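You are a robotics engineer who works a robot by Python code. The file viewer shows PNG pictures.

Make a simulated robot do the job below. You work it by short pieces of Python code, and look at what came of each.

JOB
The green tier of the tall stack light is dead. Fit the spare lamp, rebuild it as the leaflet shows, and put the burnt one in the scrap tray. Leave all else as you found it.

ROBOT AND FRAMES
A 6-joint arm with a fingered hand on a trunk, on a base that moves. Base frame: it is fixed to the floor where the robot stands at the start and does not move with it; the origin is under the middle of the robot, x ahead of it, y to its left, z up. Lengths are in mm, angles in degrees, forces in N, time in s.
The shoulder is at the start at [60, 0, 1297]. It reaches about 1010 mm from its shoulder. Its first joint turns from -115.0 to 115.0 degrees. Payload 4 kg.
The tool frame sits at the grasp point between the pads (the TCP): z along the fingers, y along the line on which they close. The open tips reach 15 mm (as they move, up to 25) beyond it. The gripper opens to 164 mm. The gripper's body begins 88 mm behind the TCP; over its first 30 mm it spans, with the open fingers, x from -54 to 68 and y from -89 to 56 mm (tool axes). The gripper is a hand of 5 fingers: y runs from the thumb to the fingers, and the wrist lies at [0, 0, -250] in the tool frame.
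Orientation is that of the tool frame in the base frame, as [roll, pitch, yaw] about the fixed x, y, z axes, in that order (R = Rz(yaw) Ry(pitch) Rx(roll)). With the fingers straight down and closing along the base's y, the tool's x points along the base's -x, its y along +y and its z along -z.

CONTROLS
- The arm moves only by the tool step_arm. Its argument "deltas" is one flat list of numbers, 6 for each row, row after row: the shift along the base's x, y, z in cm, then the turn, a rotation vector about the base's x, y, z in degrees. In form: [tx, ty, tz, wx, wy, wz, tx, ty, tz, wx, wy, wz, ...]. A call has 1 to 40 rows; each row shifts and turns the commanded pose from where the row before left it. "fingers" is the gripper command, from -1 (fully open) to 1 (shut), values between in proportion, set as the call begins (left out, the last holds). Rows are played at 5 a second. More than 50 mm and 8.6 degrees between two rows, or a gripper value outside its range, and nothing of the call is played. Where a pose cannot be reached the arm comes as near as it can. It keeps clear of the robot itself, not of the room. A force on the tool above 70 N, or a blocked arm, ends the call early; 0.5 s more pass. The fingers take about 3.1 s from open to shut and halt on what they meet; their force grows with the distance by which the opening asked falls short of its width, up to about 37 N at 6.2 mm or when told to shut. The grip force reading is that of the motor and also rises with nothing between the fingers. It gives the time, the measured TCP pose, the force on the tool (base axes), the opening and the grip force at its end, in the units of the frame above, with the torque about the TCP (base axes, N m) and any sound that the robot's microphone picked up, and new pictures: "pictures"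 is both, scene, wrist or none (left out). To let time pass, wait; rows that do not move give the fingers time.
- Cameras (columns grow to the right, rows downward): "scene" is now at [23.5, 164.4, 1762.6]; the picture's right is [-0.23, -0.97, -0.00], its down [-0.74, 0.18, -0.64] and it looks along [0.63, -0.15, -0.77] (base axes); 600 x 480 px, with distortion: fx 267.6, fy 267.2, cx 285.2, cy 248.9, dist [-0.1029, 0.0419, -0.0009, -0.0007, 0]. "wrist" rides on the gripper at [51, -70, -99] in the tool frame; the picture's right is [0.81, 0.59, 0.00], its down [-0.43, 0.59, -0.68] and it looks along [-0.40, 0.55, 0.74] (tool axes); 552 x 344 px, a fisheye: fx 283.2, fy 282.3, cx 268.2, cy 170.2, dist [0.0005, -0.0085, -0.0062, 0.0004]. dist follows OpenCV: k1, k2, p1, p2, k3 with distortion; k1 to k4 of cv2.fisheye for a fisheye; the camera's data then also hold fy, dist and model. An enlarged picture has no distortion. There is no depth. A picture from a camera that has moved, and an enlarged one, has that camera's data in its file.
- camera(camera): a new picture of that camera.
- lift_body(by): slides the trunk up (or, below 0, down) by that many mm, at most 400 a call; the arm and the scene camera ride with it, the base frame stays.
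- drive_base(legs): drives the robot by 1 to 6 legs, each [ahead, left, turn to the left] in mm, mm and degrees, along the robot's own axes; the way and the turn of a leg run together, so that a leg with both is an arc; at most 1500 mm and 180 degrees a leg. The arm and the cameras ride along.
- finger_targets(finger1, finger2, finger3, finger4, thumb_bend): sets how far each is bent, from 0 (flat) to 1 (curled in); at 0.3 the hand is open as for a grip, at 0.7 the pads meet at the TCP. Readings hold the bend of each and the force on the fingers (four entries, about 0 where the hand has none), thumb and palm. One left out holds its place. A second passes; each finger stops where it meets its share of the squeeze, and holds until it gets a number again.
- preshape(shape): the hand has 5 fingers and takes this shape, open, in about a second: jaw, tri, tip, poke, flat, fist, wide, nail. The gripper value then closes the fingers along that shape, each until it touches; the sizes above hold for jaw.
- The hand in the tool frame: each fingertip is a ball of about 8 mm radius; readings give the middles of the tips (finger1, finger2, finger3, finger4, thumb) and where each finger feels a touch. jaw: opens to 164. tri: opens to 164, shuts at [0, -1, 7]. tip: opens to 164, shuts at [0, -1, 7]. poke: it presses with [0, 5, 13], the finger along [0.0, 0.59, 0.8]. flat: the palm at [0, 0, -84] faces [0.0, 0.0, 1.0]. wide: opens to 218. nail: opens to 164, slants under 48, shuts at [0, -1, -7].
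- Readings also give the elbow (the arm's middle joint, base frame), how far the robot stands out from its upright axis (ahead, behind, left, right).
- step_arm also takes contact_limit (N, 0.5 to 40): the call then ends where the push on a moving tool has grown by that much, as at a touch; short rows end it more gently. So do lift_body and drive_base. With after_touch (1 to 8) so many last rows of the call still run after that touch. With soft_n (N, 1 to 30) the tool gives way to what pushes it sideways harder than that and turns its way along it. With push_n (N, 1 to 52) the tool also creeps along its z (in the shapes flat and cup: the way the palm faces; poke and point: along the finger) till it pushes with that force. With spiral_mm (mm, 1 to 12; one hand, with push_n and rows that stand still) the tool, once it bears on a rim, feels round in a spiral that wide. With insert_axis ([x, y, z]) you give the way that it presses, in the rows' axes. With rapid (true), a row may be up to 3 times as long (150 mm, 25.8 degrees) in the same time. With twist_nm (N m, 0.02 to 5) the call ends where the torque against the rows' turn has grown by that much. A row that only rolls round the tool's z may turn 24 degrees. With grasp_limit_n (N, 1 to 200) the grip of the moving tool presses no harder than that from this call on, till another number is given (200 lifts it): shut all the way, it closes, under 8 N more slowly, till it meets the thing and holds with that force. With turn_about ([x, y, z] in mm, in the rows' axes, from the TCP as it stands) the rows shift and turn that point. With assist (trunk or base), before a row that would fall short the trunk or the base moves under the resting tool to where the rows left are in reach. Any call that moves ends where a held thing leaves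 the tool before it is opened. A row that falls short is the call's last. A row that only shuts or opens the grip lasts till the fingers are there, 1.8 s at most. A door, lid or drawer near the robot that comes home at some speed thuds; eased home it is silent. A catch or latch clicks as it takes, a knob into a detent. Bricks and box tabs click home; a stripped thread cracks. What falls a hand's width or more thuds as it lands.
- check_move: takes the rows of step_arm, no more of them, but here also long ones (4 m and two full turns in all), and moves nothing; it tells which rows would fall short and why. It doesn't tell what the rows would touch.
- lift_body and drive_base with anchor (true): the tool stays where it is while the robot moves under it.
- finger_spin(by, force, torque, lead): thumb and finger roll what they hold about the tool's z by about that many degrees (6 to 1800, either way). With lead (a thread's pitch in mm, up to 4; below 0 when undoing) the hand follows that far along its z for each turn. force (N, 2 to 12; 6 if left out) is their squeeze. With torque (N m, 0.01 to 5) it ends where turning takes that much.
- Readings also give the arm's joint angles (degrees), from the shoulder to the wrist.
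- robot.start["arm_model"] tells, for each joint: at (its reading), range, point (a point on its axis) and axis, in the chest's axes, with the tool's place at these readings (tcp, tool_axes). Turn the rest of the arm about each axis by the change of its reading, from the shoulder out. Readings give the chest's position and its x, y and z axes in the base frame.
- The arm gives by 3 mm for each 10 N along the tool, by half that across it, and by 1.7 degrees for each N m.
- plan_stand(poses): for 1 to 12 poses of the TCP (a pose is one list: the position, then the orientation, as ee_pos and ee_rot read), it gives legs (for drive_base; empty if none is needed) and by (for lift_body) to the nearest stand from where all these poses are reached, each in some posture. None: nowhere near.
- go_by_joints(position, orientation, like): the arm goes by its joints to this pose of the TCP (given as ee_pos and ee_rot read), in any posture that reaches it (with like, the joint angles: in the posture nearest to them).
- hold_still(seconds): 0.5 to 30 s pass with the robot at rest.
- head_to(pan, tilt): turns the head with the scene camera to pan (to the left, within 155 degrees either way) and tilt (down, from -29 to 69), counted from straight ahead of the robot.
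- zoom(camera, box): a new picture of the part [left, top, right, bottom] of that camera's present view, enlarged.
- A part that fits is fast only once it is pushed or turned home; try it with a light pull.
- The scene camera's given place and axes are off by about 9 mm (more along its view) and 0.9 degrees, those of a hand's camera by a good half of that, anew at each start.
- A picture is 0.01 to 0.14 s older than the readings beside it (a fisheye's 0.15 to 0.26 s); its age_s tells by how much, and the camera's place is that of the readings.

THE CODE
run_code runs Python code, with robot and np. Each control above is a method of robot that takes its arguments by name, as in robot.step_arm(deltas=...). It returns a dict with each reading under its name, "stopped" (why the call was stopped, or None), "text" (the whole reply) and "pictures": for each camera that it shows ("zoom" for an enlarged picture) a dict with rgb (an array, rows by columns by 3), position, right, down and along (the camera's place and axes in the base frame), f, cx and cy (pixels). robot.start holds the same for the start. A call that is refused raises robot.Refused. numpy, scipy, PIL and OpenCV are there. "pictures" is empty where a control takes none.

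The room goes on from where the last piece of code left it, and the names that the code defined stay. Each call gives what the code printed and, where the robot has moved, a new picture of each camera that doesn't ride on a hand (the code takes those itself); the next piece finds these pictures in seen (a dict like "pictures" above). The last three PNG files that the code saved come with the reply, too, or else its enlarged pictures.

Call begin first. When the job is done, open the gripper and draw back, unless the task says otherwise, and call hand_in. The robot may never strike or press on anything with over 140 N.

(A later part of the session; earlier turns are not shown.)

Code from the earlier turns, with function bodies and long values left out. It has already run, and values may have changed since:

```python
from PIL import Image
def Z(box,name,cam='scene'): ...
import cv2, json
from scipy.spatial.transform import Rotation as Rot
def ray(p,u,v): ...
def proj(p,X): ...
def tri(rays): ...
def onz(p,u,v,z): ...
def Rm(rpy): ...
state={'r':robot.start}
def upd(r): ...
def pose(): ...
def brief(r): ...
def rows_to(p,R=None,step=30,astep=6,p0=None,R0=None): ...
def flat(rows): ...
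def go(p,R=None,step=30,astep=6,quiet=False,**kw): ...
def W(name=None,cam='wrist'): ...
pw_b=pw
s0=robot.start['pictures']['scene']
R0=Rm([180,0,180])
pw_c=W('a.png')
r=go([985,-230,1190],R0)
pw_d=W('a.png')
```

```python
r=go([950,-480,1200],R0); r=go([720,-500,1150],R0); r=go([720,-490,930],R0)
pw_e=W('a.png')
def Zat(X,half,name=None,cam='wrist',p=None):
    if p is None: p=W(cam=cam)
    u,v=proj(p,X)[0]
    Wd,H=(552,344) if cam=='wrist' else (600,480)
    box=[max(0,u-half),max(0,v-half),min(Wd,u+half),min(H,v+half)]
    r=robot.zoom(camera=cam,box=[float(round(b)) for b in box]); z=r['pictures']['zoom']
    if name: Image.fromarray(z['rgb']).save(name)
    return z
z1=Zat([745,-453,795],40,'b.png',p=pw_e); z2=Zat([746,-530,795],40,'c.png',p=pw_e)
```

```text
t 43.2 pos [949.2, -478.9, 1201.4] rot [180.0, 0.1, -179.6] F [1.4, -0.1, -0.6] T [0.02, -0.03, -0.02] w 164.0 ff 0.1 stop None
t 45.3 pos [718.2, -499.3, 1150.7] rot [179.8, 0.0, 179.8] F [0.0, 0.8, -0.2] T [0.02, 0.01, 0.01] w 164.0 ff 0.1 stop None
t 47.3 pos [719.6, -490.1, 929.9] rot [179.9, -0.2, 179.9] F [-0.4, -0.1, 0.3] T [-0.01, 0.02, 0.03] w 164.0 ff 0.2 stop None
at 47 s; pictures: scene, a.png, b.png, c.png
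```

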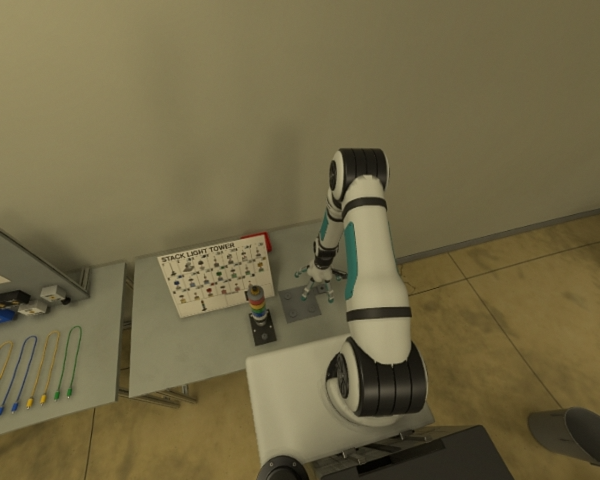

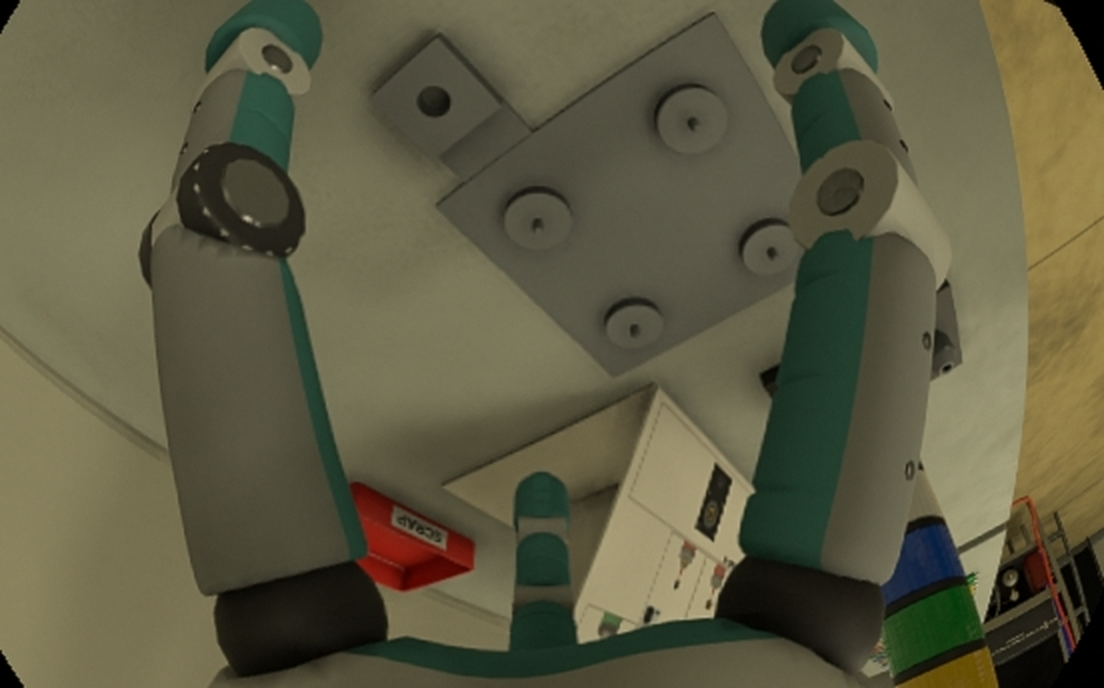

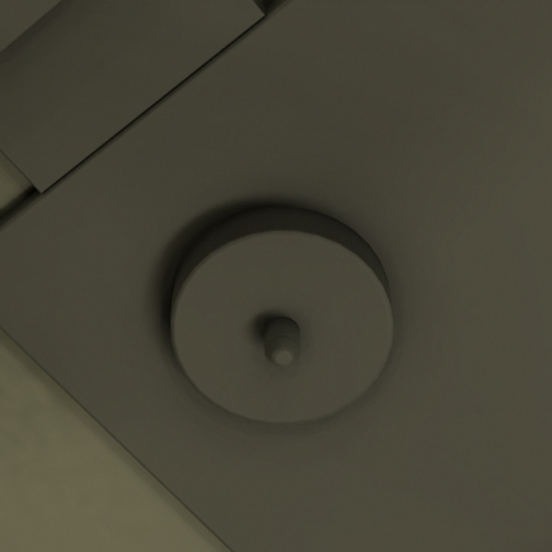

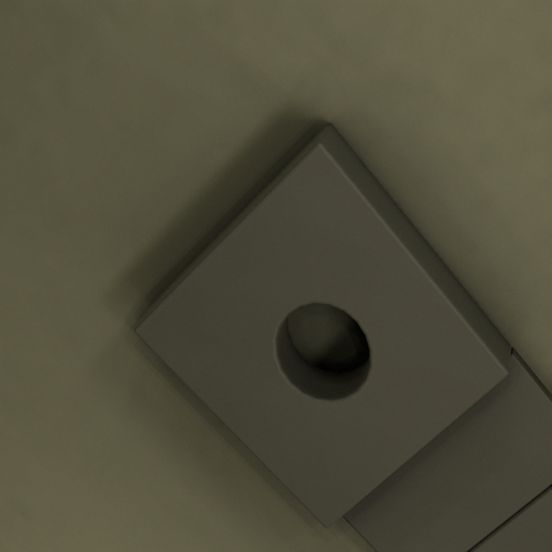

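```python
def Ryaw(a): return Rot.from_rotvec([0,0,a],degrees=True)*R0
def snap(X,half=40):
    r=upd(robot.hold_still(seconds=0.5))
    z=Zat(X,half); z['ee']=(np.array(r['ee_pos']),Rm(r['ee_rot'])); return z
def ortho(p,c,z,half=30,s=10):
    n=int(2*half*s); g=(np.arange(n)+0.5)/s-half
    # image up = +x, image right = -y
    X=c[0]-g[:,None]+0*g[None,:]; Y=c[1]-g[None,:]+0*g[:,None]
    uv=proj(p,np.stack([X.ravel(),Y.ravel(),np.full(X.size,z)],1)).astype(np.float32)
    return cv2.remap(p['rgb'],uv[:,0].reshape(n,n),uv[:,1].reshape(n,n),cv2.INTER_CUBIC)
def mosaic(ims,name,cols=3,gain=1.0):
    h=max(i.shape[0] for i in ims);w=max(i.shape[1] for i in ims);rows=(len(ims)+cols-1)//cols
    M=np.zeros((rows*h,cols*w,3),np.uint8)
    for k,i in enumerate(ims): M[(k//cols)*h:(k//cols)*h+i.shape[0],(k%cols)*w:(k%cols)*w+i.shape[1]]=np.clip(i.astype(float)*gain,0,255)
    Image.fromarray(M).save(name)
H=[746,-530,800]
cal=[]
print(state['r']['joint angles'])
for yaw,z in [(0,850),(-60,850),(-120,850),(-180,850),(-180,940),(-90,940),(0,940)]:
    r=go([746,-530,z],Ryaw(yaw),astep=8,quiet=True); print(r['joint angles'],r['stopped'])
    cal.append(snap(H,55))
mosaic([ortho(c,H,800,40,5) for c in cal],'a.png',4,1.6)
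```

```text
[11.3, 64.6, 0.0, 105.3, 0.5, 10.2, -101.6]
[15.4, 78.7, 0.0, 88.5, 0.3, 12.9, -105.5] None
[15.0, 78.4, 0.0, 89.2, -1.4, 12.1, -43.5] None
[15.2, 78.5, 0.0, 88.8, -0.7, 12.7, 15.5] None
[15.3, 78.4, 0.0, 89.4, 0.3, 11.8, 74.6] None
[15.4, 64.5, 0.0, 100.3, 0.0, 14.9, 74.8] None
[15.4, 64.7, 0.0, 100.0, 0.4, 15.3, -15.8] None
[15.4, 64.8, 0.0, 100.0, 0.2, 15.5, -105.9] None
at 66 s; pictures: scene, a.png
```

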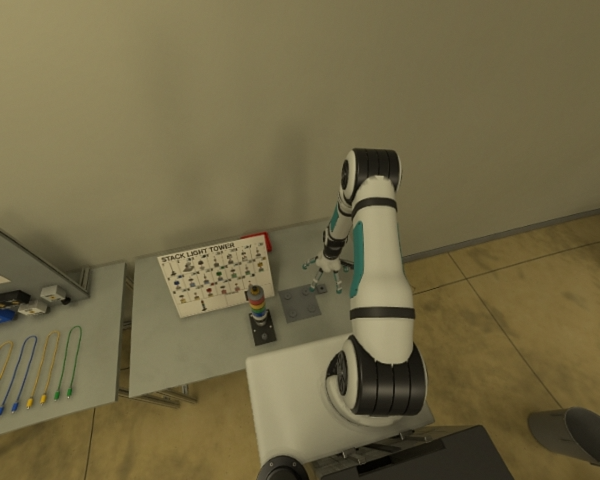

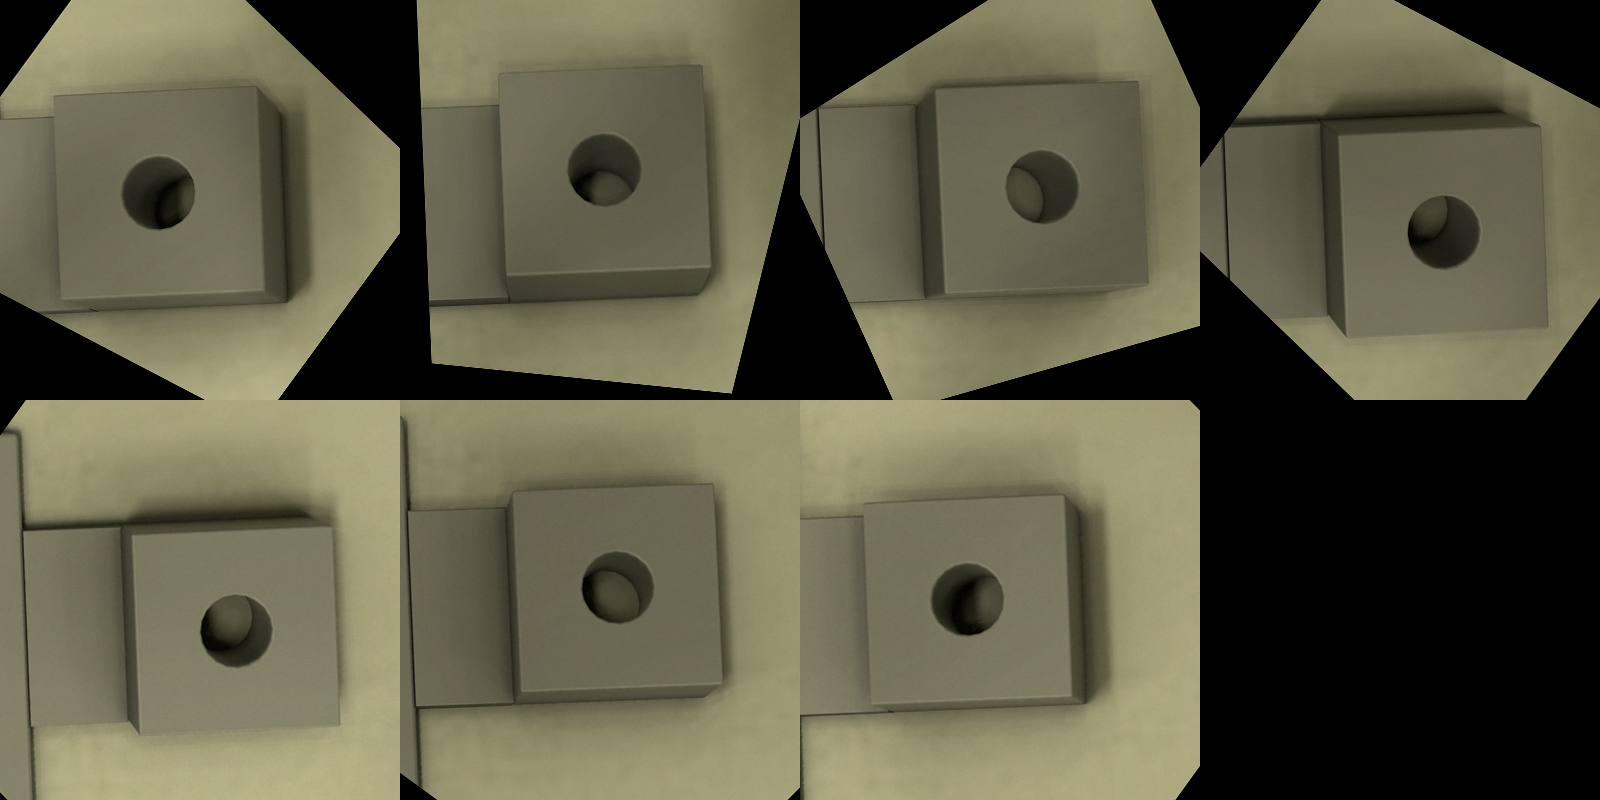

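```python
def RR(yaw,tx,ty): return Rot.from_rotvec([tx,ty,0],degrees=True)*Ryaw(yaw)
for p,R in [([746,-530,860],RR(0,25,0)),([746,-530,860],RR(0,-20,0)),([746,-530,860],RR(0,0,-25)),([716,-570,870],RR(0,0,0)),([700,-600,880],RR(0,0,0)),([776,-550,860],RR(0,0,0)),([716,-520,860],RR(0,0,0)),([746,-530,825],RR(0,0,0))]:
    r=go(p,R,astep=8,quiet=True); print(r['joint angles'],r['stopped'])
    cal.append(snap(H,55))
go([746,-530,900],R0)
mosaic([ortho(c,H,800,40,5) for c in cal[7:]],'a.png',4,1.6)
```

```text
[26.8, 82.9, 0.0, 79.3, 40.5, 36.4, -153.7] None
[4.8, 78.5, 0.0, 91.0, -66.9, 22.1, -29.4] None
[13.2, 76.1, 0.0, 101.7, -164.1, 15.3, 61.0] None
[20.9, 74.4, 0.0, 97.3, -162.6, -4.8, 52.2] None
[24.9, 73.2, 0.0, 97.6, -164.5, -7.8, 49.7] None
[21.3, 76.0, 0.0, 91.4, -163.7, -11.2, 52.7] None
[16.2, 75.4, 0.0, 97.0, -163.7, -7.1, 57.6] None
[16.2, 75.4, 0.0, 97.0, -163.5, -7.2, 57.4] None
t 80.0 pos [732.1, -525.7, 885.3] rot [177.8, 1.7, -180.0] F [-0.1, -0.5, -0.8] T [0.03, -0.01, -0.01] w 164.0 ff 0.1 stop None
at 80 s; pictures: scene, a.png
```

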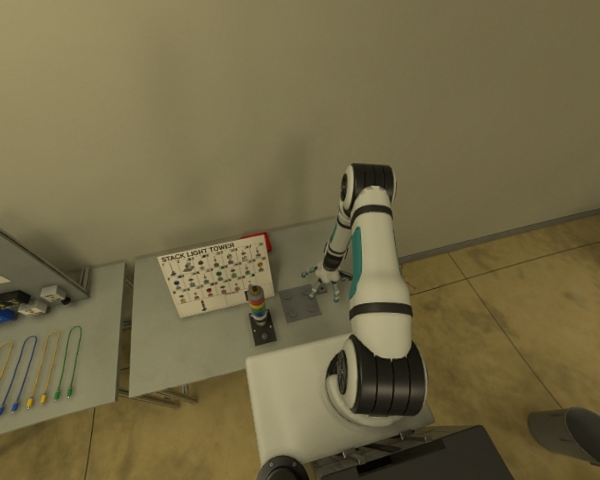

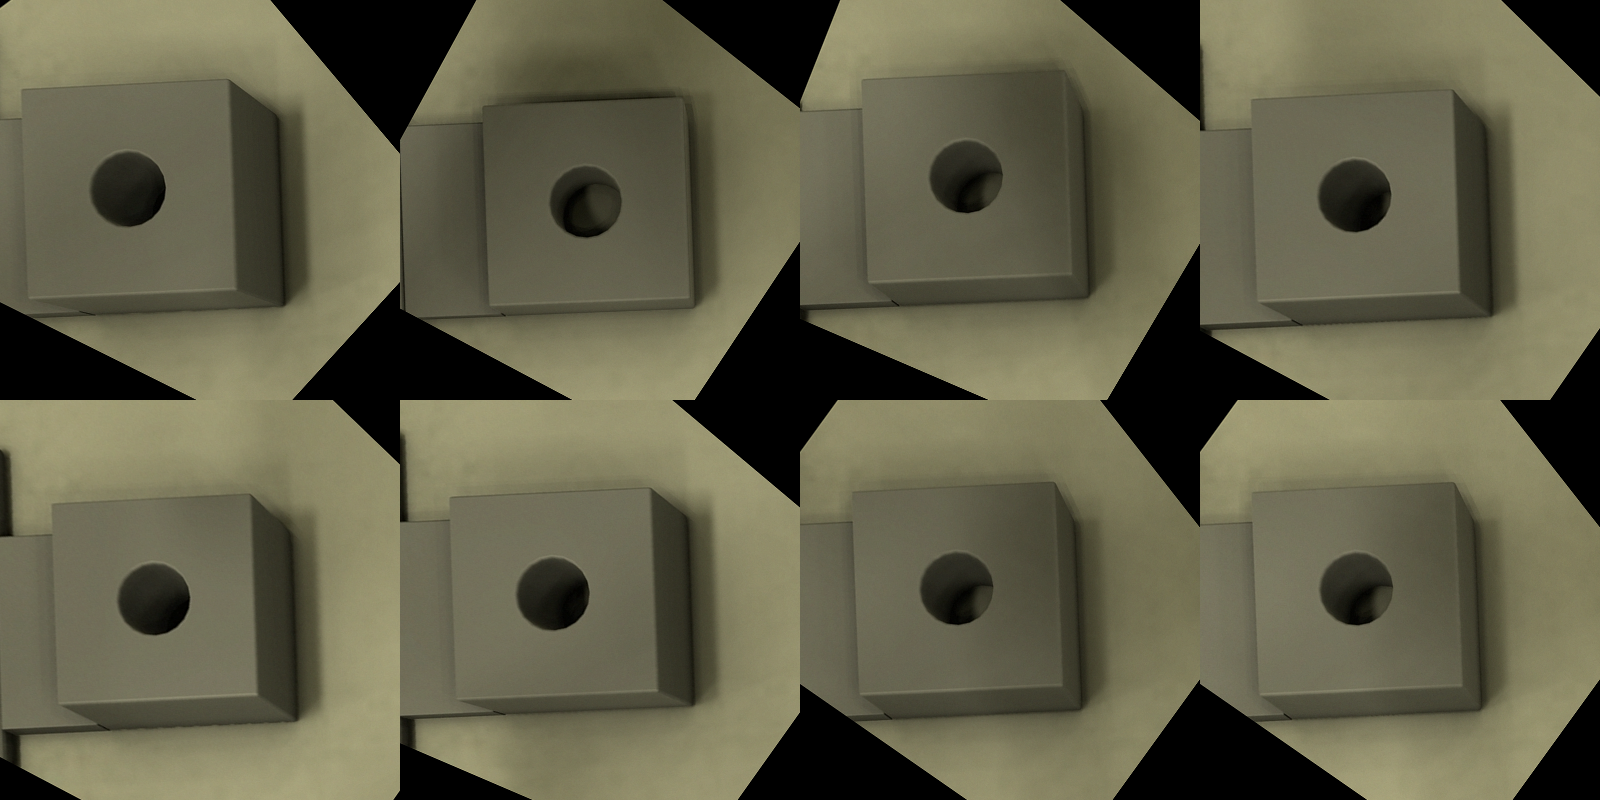

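```python
r=upd(robot.go_by_joints(position=[760,-600,980],orientation=[180,0,180],like=[20,65,0,95,0,20,-110])); brief(r); print(r['joint angles'])
picks=[[(158,192),(54,96),(257,86),(264,291),(62,299)],
[(604,170),(499,73),(702,65),(710,267),(507,275)],
[(1042,187),(936,89),(1139,81),(1148,284),(944,292)],
[(1444,232),(1338,134),(1541,126),(1549,327),(1346,337)],
[(236,631),(132,534),(332,527),(340,725),(140,734)],
[(618,587),(513,492),(714,484),(722,683),(521,691)],
[(967,599),(864,503),(1064,494),(1072,696),(871,704)],
[(128,189),(22,90),(229,79),(237,289),(29,298)],
[(586,201),(483,106),(683,97),(691,298),(490,306)],
[(966,176),(862,79),(1065,70),(1072,274),(868,282)],
[(1354,195),(1251,99),(1453,90),(1460,292),(1258,301)],
[(154,599),(52,504),(250,494),(257,694),(58,704)],
[(553,594),(450,497),(650,488),(657,690),(457,699)],
[(956,588),(852,492),(1055,482),(1062,685),(859,694)],
[(1356,589),(1252,492),(1454,483),(1462,685),(1259,694)]]
def o2w(px,c,z,half,s): return np.array([c[0]-((px[1]%(2*half*s)+0.5)/s-half),c[1]-((px[0]%(2*half*s)+0.5)/s-half),z])
obs=[]
for c,pk in zip(cal,picks):
    obs.append(proj(c,[o2w(q,H,800,40,5) for q in pk]))
from scipy.optimize import least_squares
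def corr(p,th):
    A=np.stack([p['right'],p['down'],p['along']],1).astype(float)
    q=dict(p); B=A@Rot.from_rotvec(th[3:6],degrees=True).as_matrix()
    q['position']=np.array(p['position'])+A@th[:3]; q['right'],q['down'],q['along']=B.T
    return q
def res(v):
    th=v[:6];P=np.c_[v[6:16].reshape(5,2),np.full(5,v[16])]
    out=[]
    for c,o in zip(cal,obs):
        q=corr(c,th); d=np.linalg.norm(P[0]-q['position'])
        out.append(((proj(q,P)-o)*d/c['f']).ravel())
    return np.r_[np.concatenate(out),th[:3]/20,th[3:]/2]
v0=np.r_[np.zeros(6),np.array([o2w(q,H,800,40,5)[:2] for q in picks[0]]).ravel(),800]
S=least_squares(res,v0); print(S.x); rr=S.fun[:-6].reshape(len(cal),5,2); print(rr[:,0], rr.std())
print(np.sqrt(np.diag(np.linalg.inv(S.jac.T@S.jac)))*rr.std())
TH=S.x[:6]
```

```text
t 85.2 pos [759.6, -600.4, 980.1] rot [-180.0, -0.1, 180.0] F [-0.3, -0.1, 0.2] T [0.02, -0.03, -0.04] w 164.0 ff 0.1 stop None
[22.4, 61.1, 0.0, 97.1, 0.0, 21.8, -112.4]
[   0.19   -1.7    -9.76   -0.6    -0.76    1.02  742.95 -530.48  762.36
 -510.47  763.04 -549.97  723.58 -550.65  722.88 -511.14  811.3 ]
[[ 0.23 -0.7 ]
 [ 0.93  0.1 ]
 [-0.38 -0.41]
 [-0.51  0.28]
 [-0.08 -0.3 ]
 [ 0.67  0.65]
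 [-0.1  -0.53]
 [-0.29  1.4 ]
 [ 0.18  0.28]
 [ 0.67 -0.98]
 [-0.58 -0.21]
 [-0.18  0.26]
 [ 0.27 -0.54]
 [-0.23 -0.23]
 [-0.38 -0.14]] 0.5298774276977951
[0.43 0.46 0.51 0.1  0.13 0.12 0.15 0.15 0.18 0.18 0.17 0.16 0.15 0.16
 0.17 0.17 0.41]
at 85 s; pictures: scene
```

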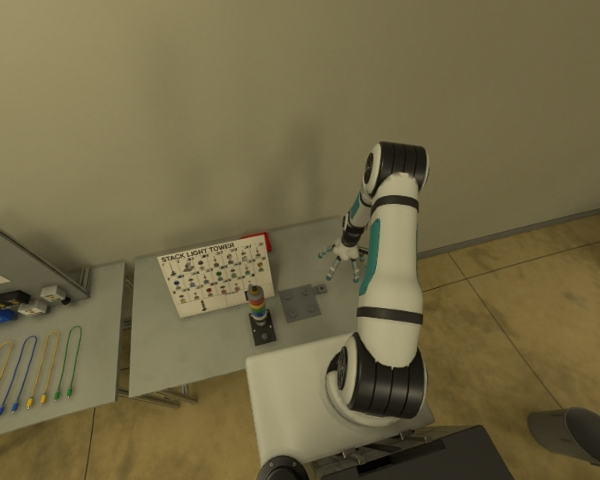

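```python
def Wc(name=None):
    return corr(W(name),TH)
def Zc(X,half,name=None):
    p=Wc(); return corr(Zat(X,half,name,p=p),TH)
ims=[]
for sh in ['jaw','tri','tip']:
    r=upd(robot.preshape(shape=sh))
    for f in [0,0.5,0.8]:
        r=upd(robot.step_arm(deltas=[0]*6*8,fingers=f))
        print(sh,f,r['gripper_width'],r['fingertips'],r['bend'],r['ee_pos'])
        p=Wc(); im=p['rgb'].copy(); c,R=pose()
        for t in r['fingertips']:
            u,v=proj(p,c+R.apply(t))[0]; cv2.circle(im,(int(round(u)),int(round(v))),2,(255,0,0),-1)
        ims.append(im)
mosaic(ims,'a.png',3)
```

```text
jaw 0 80.8 [[47.1, -14.8, 6.9], [29.2, 39.3, 7.4], [-28.4, 38.7, 7.2], [-46.2, -14.8, 7.5], [-0.2, -48.8, 7.3]] [0.5, 0.5, 0.5, 0.5, 0.5] [759.7, -600.4, 980.1]
jaw 0.5 41.2 [[26.7, -8.8, 6.0], [16.9, 22.5, 7.2], [-16.6, 23.2, 7.7], [-27.5, -8.3, 7.5], [-0.2, -29.8, 6.1]] [0.6, 0.6, 0.6, 0.6, 0.59] [759.7, -600.4, 980.1]
jaw 0.8 17.2 [[15.7, -5.4, 6.2], [8.5, 13.8, 5.5], [-9.3, 13.1, 6.3], [-14.4, -4.5, 5.3], [0.7, -16.7, 6.1]] [0.66, 0.66, 0.67, 0.66, 0.66] [759.7, -600.4, 980.1]
tri 0 80.9 [[112.8, -36.4, -11.0], [29.3, 39.8, 7.0], [-28.6, 38.9, 7.0], [-113.6, -37.3, -11.4], [-0.6, -49.3, 6.5]] [0.0, 0.5, 0.5, 0.0, 0.5] [759.7, -600.4, 980.1]
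tri 0.5 40.9 [[113.2, -36.3, -10.3], [17.3, 22.6, 6.9], [-14.6, 22.8, 5.5], [-111.3, -36.9, -10.0], [-0.2, -29.5, 6.9]] [0.0, 0.6, 0.6, 0.0, 0.6] [759.7, -600.4, 980.1]
tri 0.8 16.6 [[113.3, -37.1, -10.6], [9.2, 13.2, 5.3], [-9.3, 12.9, 7.0], [-112.1, -36.2, -10.4], [-0.4, -15.6, 6.5]] [0.0, 0.66, 0.66, 0.0, 0.66] [759.7, -600.4, 980.1]
tip 0 82.2 [[113.3, -37.1, -10.6], [28.8, 40.3, 6.9], [-28.8, 40.4, 5.9], [-112.1, -36.2, -10.4], [0.4, -49.0, 6.2]] [0.0, 0.5, 0.5, 0.0, 0.5] [759.7, -600.4, 980.1]
tip 0.5 40.6 [[112.2, -36.5, -9.7], [17.2, 23.2, 7.1], [-16.8, 23.3, 5.8], [-111.2, -35.5, -9.3], [-0.6, -27.7, 7.7]] [0.0, 0.6, 0.6, 0.0, 0.6] [759.7, -600.4, 980.1]
tip 0.8 16.5 [[113.4, -36.8, -10.6], [9.7, 13.1, 6.6], [-9.5, 13.7, 6.1], [-111.8, -37.1, -11.5], [0.0, -15.6, 6.2]] [0.0, 0.66, 0.66, 0.0, 0.66] [759.7, -600.4, 980.1]
at 114 s; pictures: scene, a.png
```

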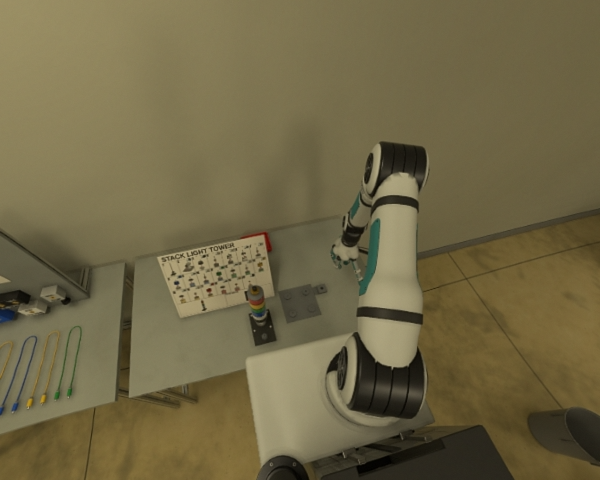

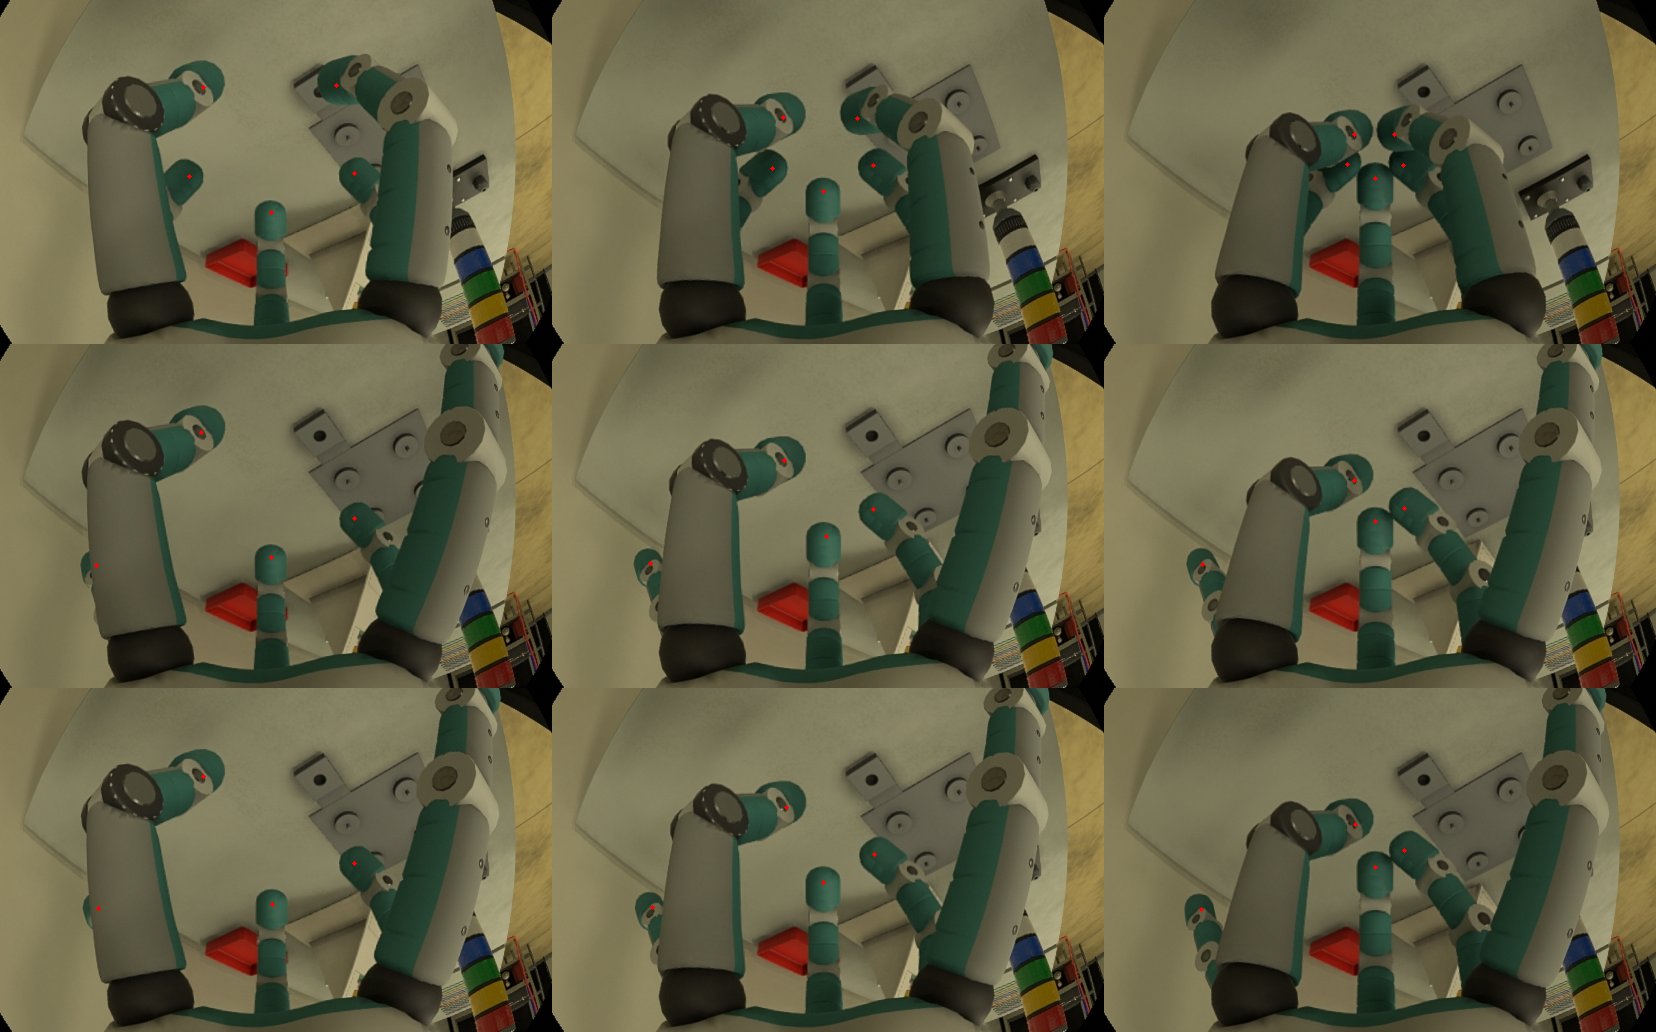

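```python
r=upd(robot.preshape(shape='jaw'))
r=go([740,-650,835],R0,fingers=0.4)
r=upd(robot.step_arm(deltas=[0,0,-0.15,0,0,0]*25,contact_limit=2)); brief(r); print(r['fingertips'],r['finger forces'])
r=go([740,-650,900],R0,fingers=-0.5)
r=go([700,-520,1170],R0)
r=go([660,-330,1170],R0); print(r['joint angles'])
p=Wc('a.png'); t1=Zc([651,-228,1090],45,'b.png')
```

```text
t 117.6 pos [739.7, -649.2, 836.5] rot [-180.0, -0.1, 180.0] F [-0.3, -0.1, -0.2] T [0.0, -0.01, 0.01] w 49.5 ff 0.1 stop None
t 121.1 pos [740.1, -650.1, 816.6] rot [-180.0, 0.0, 180.0] F [-0.1, 0.1, 0.7] T [0.0, 0.04, -0.02] w 49.5 ff 0.0 stop stopped in row 15: the force on the tool changed by as much as was asked; the commanded pose now lies on the row's line, as far along as the tool got
[[30.8, -11.1, 7.1], [19.0, 26.5, 5.8], [-18.9, 26.0, 6.0], [-30.8, -10.5, 6.9], [-0.4, -31.6, 5.9]] [0.3, 0.0, 0.1, 0.1, 0.1, 0.0]
t 122.1 pos [739.6, -649.2, 899.3] rot [-180.0, 0.0, 180.0] F [-0.4, 1.0, 0.0] T [0.01, -0.01, -0.02] w 94.0 ff 0.1 stop None
t 125.5 pos [700.9, -521.4, 1170.0] rot [-180.0, 0.0, 180.0] F [-0.3, -0.5, -0.4] T [0.0, 0.0, 0.0] w 120.8 ff 0.1 stop None
t 127.5 pos [660.3, -330.4, 1168.7] rot [-179.9, 0.0, 180.0] F [0.5, 0.6, 0.6] T [-0.03, -0.01, -0.02] w 120.8 ff 0.0 stop None
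[-10.8, 22.6, 0.0, 131.4, -0.2, 26.0, -78.9]
at 128 s; pictures: scene, a.png, b.png
```

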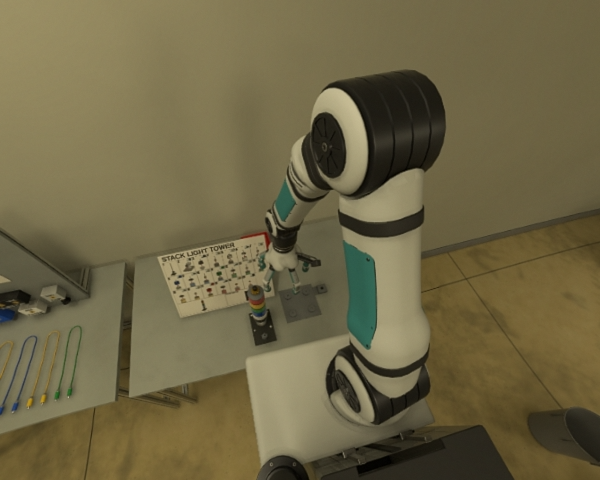

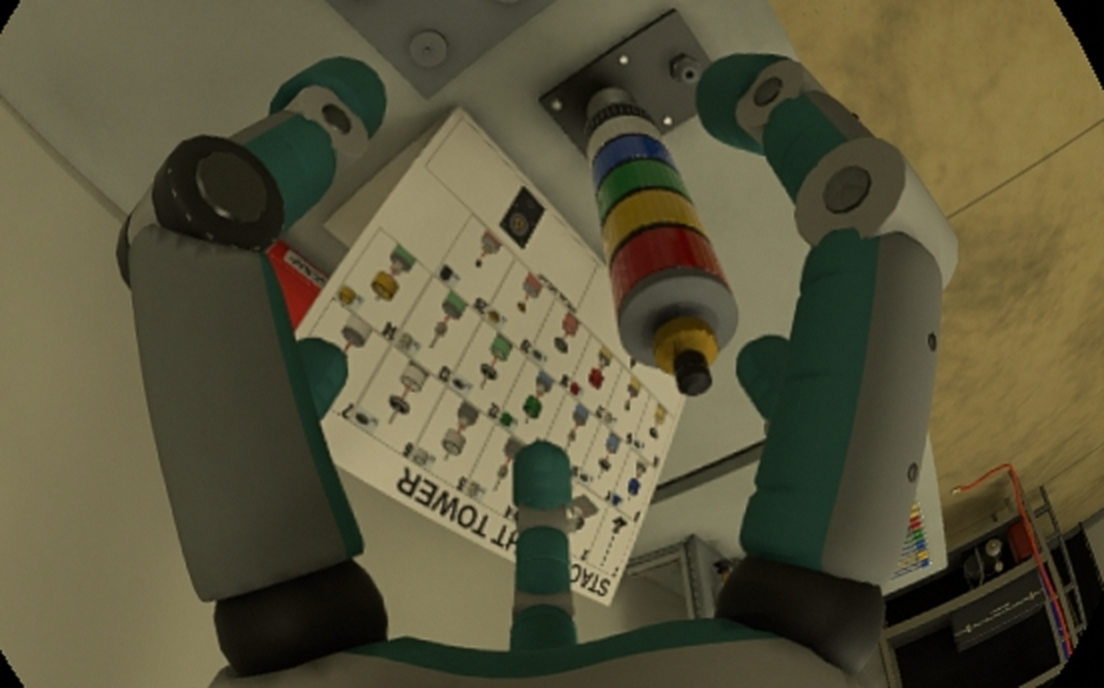

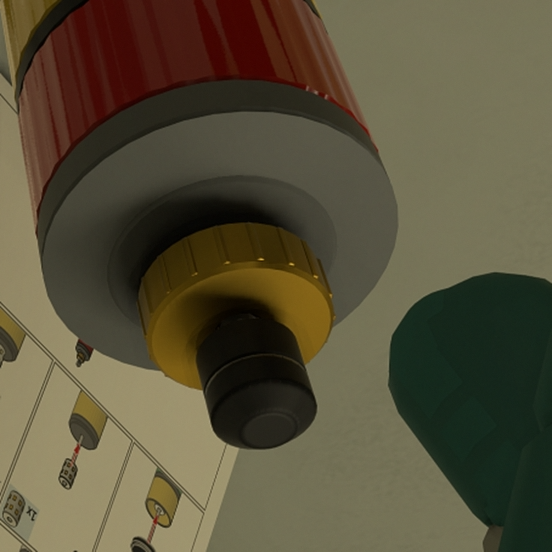

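```python
print(tri([ray(corr(pw_c,TH),709/2,337/2),ray(corr(pw_d,TH),666/2,208/2)]))
print('leaf top R',tri([ray(corr(pw_c,TH),735/2,259/2),ray(corr(pw_b,TH),408/2,416/2),ray(p,335/2,466/2)]))
print('leaf top L',tri([ray(corr(pw_b,TH),655/2,572/2),ray(p,608/2,604/2),ray(s0,247,198)]))
print('platform',onz(seen['scene'],246,357,1350))
r=go([760,-560,1250],Ryaw(36),fingers=0.3)
r=upd(robot.drive_base(legs=[[0,305,0],[76,0,0]])); print(r['text'])
```

```text
(array([996.88, -16.47, 817.67]), [2.2429736172914554, 2.2429736172911974])
leaf top R (array([ 914.  , -275.6 , 1050.51]), [15.244527981464874, 26.333148345658536, 38.61649756176006])
leaf top L (array([ 904.9 ,  117.2 , 1056.48]), [1.251760012258006, 1.0218768118235468, 0.3227787126673845])
platform [ 380.76 -185.98 1350.  ]
t 130.6 pos [760.9, -560.4, 1250.7] rot [179.7, 0.0, -144.1] F [-0.1, -0.4, 0.1] T [0.01, 0.03, 0.0] w 57.1 ff 0.0 stop None
time: 134.1
ee_pos: [835.8, -250.5, 1249.3]
ee_rot: [179.7, 0.0, -144.2]
wrist_force: [-0.5, 0.6, -0.7]
torque: [-0.04, -0.03, -0.02]
gripper_width: 57.1
finger_force: 0.0
shape: jaw
bend: [0.56, 0.56, 0.56, 0.56, 0.56]
finger forces: [0.0, 0.0, 0.1, 0.1, 0.1, 0.0]
fingertips: [[34.5, -10.6, 7.3], [20.5, 30.3, 7.6], [-22.1, 29.4, 7.6], [-35.3, -10.7, 7.3], [0.1, -36.2, 7.3]]
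joint angles: [18.2, 25.4, 0.0, 109.1, 0.3, 45.6, -144.2]
elbow: [535.0, -151.8, 1754.9]
trunk travel left (down, up): [-983.0, 7.0]
robot x, y, heading: [295.2, -94.5, 0.0]
stands out: [613.0, 338.0, 308.0, 308.0]
chest position: [299.5, -94.8, 1454.7]
chest axes: [[1.0, -0.0001, -0.0014], [0.0001, 1.0, -0.0003], [0.0014, 0.0003, 1.0]]
head pan, tilt: [-13.0, 55.0]
at 134 s; pictures: scene
```

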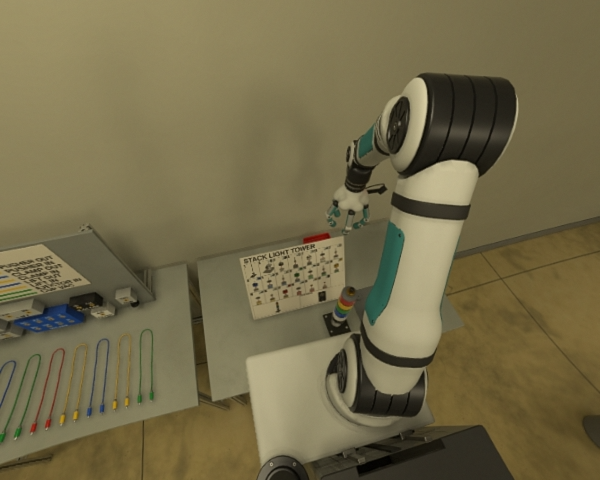

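```python
r=upd(robot.lift_body(by=-60)); brief(r)
Rg=Ryaw(36)
print(robot.check_move(deltas=flat(rows_to([1015,-60,1150],Rg)+rows_to([1015,-16,820],Rg,p0=[1015,-60,1150],R0=Rg)))['text'])
r=go([1010,-60,1150],Rg); print(r['joint angles'])
g1=Wc('a.png')
```

```text
t 135.4 pos [834.5, -250.0, 1191.6] rot [179.7, 0.0, -144.2] F [-0.8, 0.5, -0.1] T [0.0, -0.02, 0.0] w 57.1 ff 0.0 stop None
every row is in reach
fingertips at the last pose, as now bent (base frame): [[995.0, -45.0, 812.0], [982.0, -4.0, 812.0], [1017.0, 21.0, 812.0], [1051.0, -4.0, 812.0], [1038.0, -45.0, 812.0]]
t 137.8 pos [1012.4, -60.9, 1149.3] rot [-179.8, 0.0, -144.3] F [-0.7, 0.1, -0.7] T [0.0, 0.01, -0.02] w 57.1 ff 0.1 stop None
[-2.9, 49.7, 0.0, 74.2, -0.1, 56.0, -122.8]
at 138 s; pictures: scene, a.png
```

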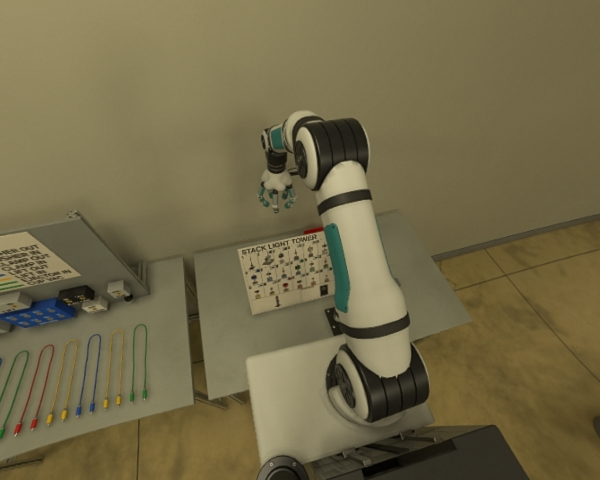

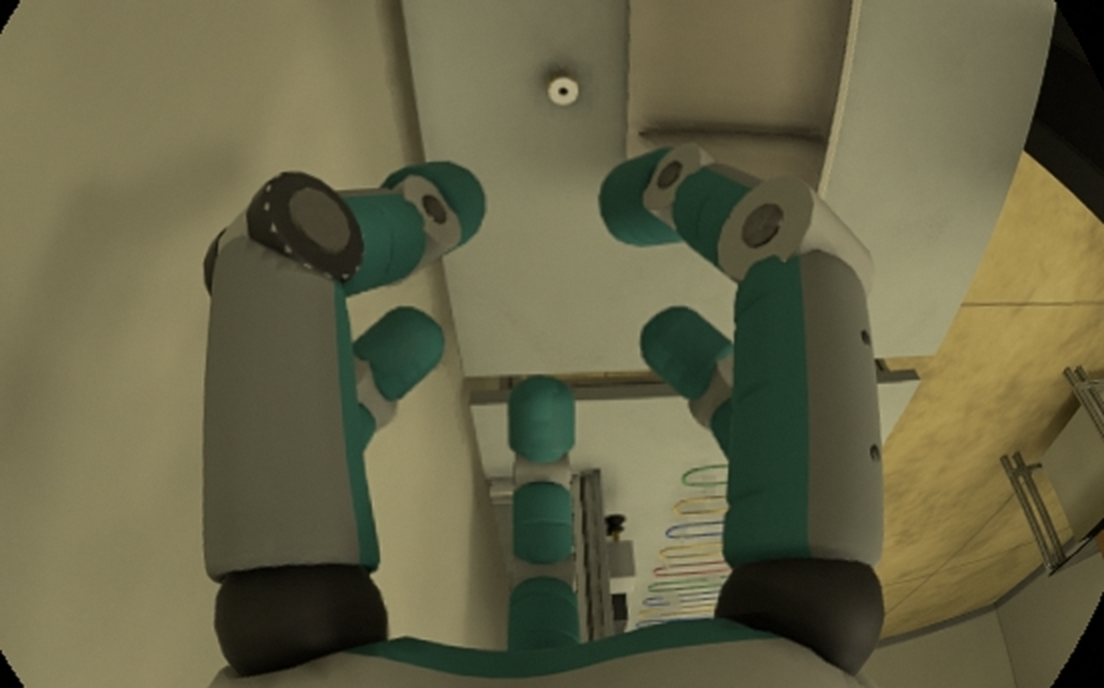

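```python
for a in [(850,5),(820,185)]: print('leaf',onz(g1,a[0]/2,a[1]/2,1056))
for a in [(402,5),(440,250),(465,376)]: print('edge',onz(g1,a[0]/2,a[1]/2,801))
print('lamp',onz(g1,563/2,91/2,827))
r=go([1008,-20,1090],Rg)
r=go([1008,-20,900],Rg,step=10,contact_limit=5); print(r['joint angles'])
g2=Wc('a.png'); g2z=Zc([997,-16,822],35,'b.png')
```

```text
leaf [ 895.69 -133.93 1056.  ]
leaf [ 892.97  -55.58 1056.  ]
edge [1115.05  -90.67  801.  ]
edge [1110.68  146.76  801.  ]
edge [1105.89  325.05  801.  ]
lamp [992.36 -17.3  827.  ]
t 139.0 pos [1006.7, -19.8, 1089.0] rot [-179.8, 0.0, -143.8] F [-0.1, 0.0, -0.1] T [0.03, 0.02, 0.0] w 57.3 ff 0.1 stop None
t 147.6 pos [1008.1, -19.5, 900.2] rot [179.8, 0.2, -143.9] F [-0.3, -0.2, -0.2] T [0.0, 0.01, 0.02] w 57.3 ff 0.0 stop None
[-6.4, 78.5, 0.0, 59.5, 0.4, 41.9, -120.1]
at 148 s; pictures: scene, a.png, b.png
```

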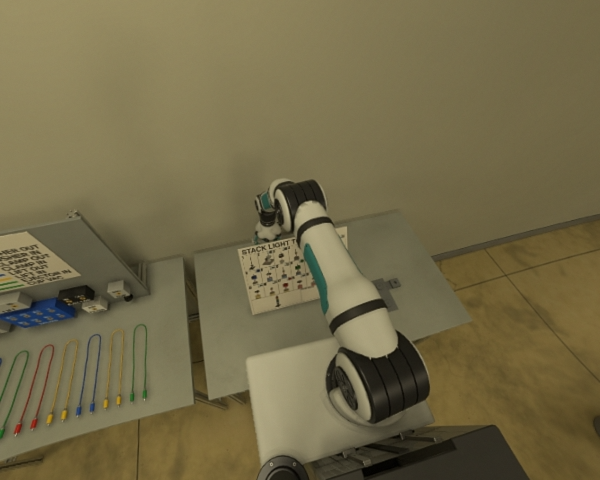

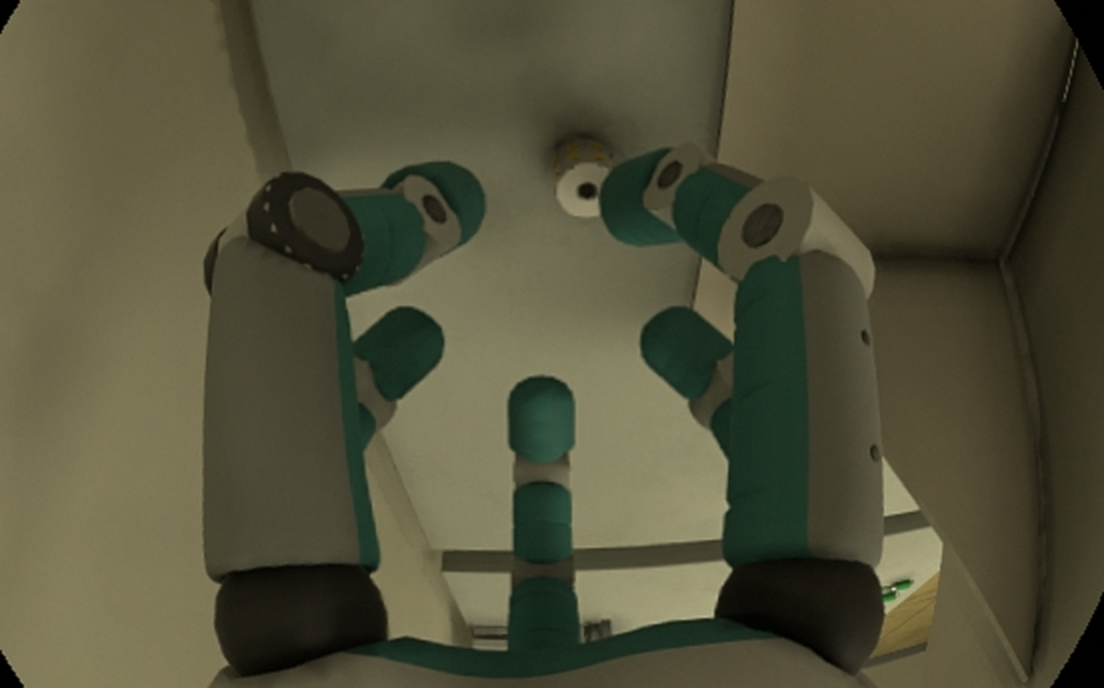

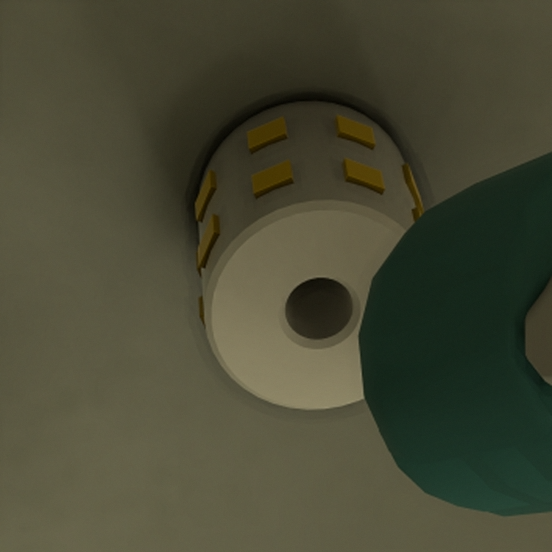

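```python
print(tri([ray(g1,563/2,91/2),ray(g2z,319,312)]))
r=go([993,-17,855],Rg,step=10,contact_limit=5)
g3=Wc('a.png'); g3z=Zc([993,-17,820],40,'b.png')
mosaic([ortho(c,[993,-17],827,20,12) for c in [g2z,g3z]],'c.png',2,1.4)
```

```text
(array([992.57, -18.17, 829.79]), [0.1039236066736288, 0.10392360667346308])
t 149.9 pos [993.3, -16.9, 856.1] rot [179.7, 0.1, -143.9] F [-0.4, 0.2, 0.6] T [0.01, -0.04, 0.02] w 57.3 ff 0.1 stop None
at 150 s; pictures: scene, a.png, b.png, c.png
```

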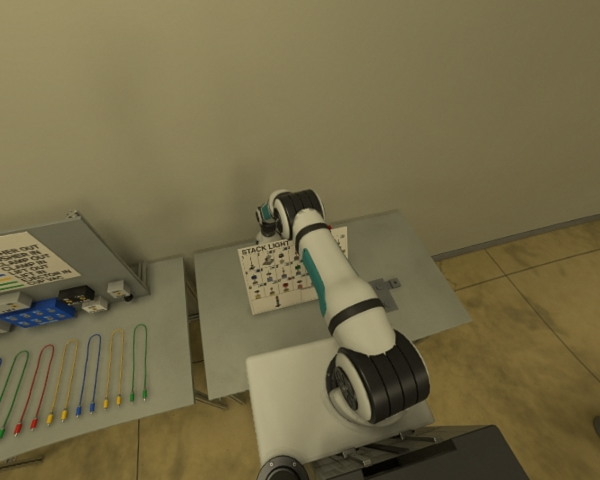

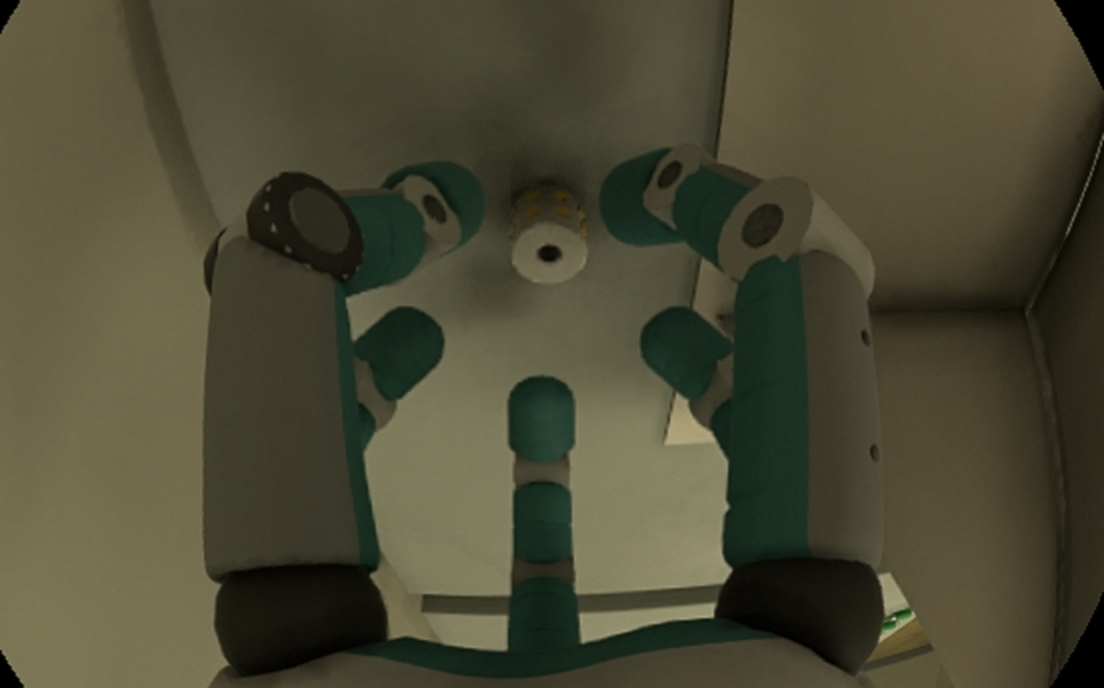

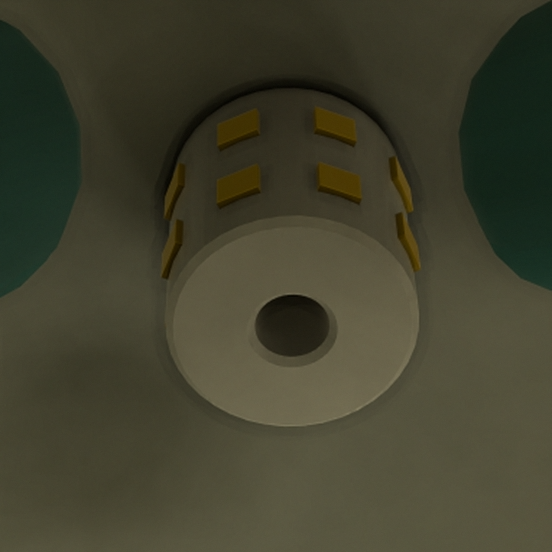

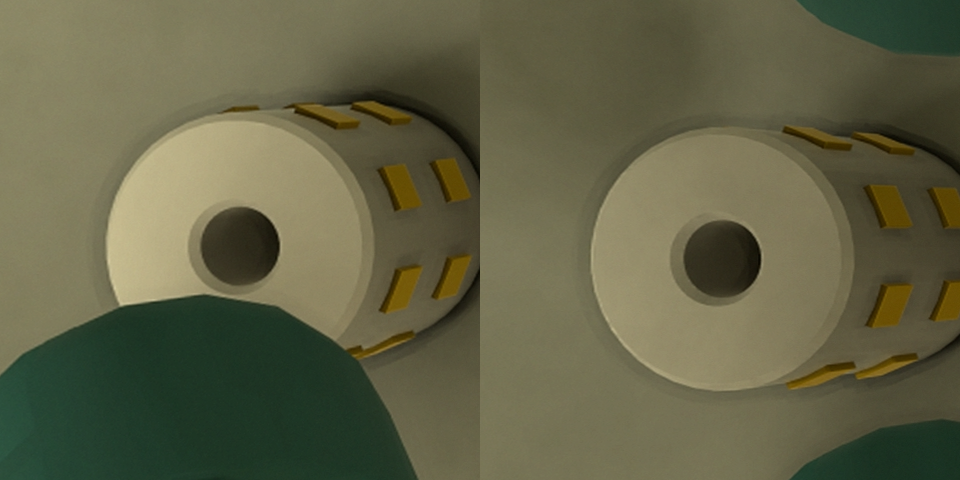

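```python
def fw(w): return float(np.clip(1-w/82,-1,1))
def wait(n=3,**kw):
    return upd(robot.step_arm(deltas=[0]*6*n,**kw))
def hand(r=None):
    r=r or state['r']; print('w',r['gripper_width'],'ff',r['finger_force'],r['finger forces'],'tips',r['fingertips'])
r=go([991.8,-16.8,823.5],Rg,step=4,contact_limit=3,fingers=fw(42))
r=wait(10,fingers=1,grasp_limit_n=10); brief(r); hand()
p=Wc('a.png')
```

```text
t 152.1 pos [992.4, -16.9, 824.2] rot [-179.9, -0.4, -143.8] F [-0.6, -0.4, -0.6] T [-0.01, 0.02, -0.02] w 42.4 ff 0.0 stop None
t 155.7 pos [992.1, -16.8, 824.0] rot [-179.9, -0.5, -144.3] F [-0.3, 0.8, -0.8] T [0.0, 0.02, 0.0] w 16.8 ff 9.8 stop None
w 16.8 ff 9.8 [9.5, 8.9, 10.3, 8.2, 9.7, 0.1] tips [[15.7, -4.9, 5.8], [9.7, 12.7, 6.3], [-10.2, 14.2, 6.2], [-15.7, -5.0, 6.2], [0.4, -14.9, 5.6]]
at 156 s; pictures: scene, a.png
```

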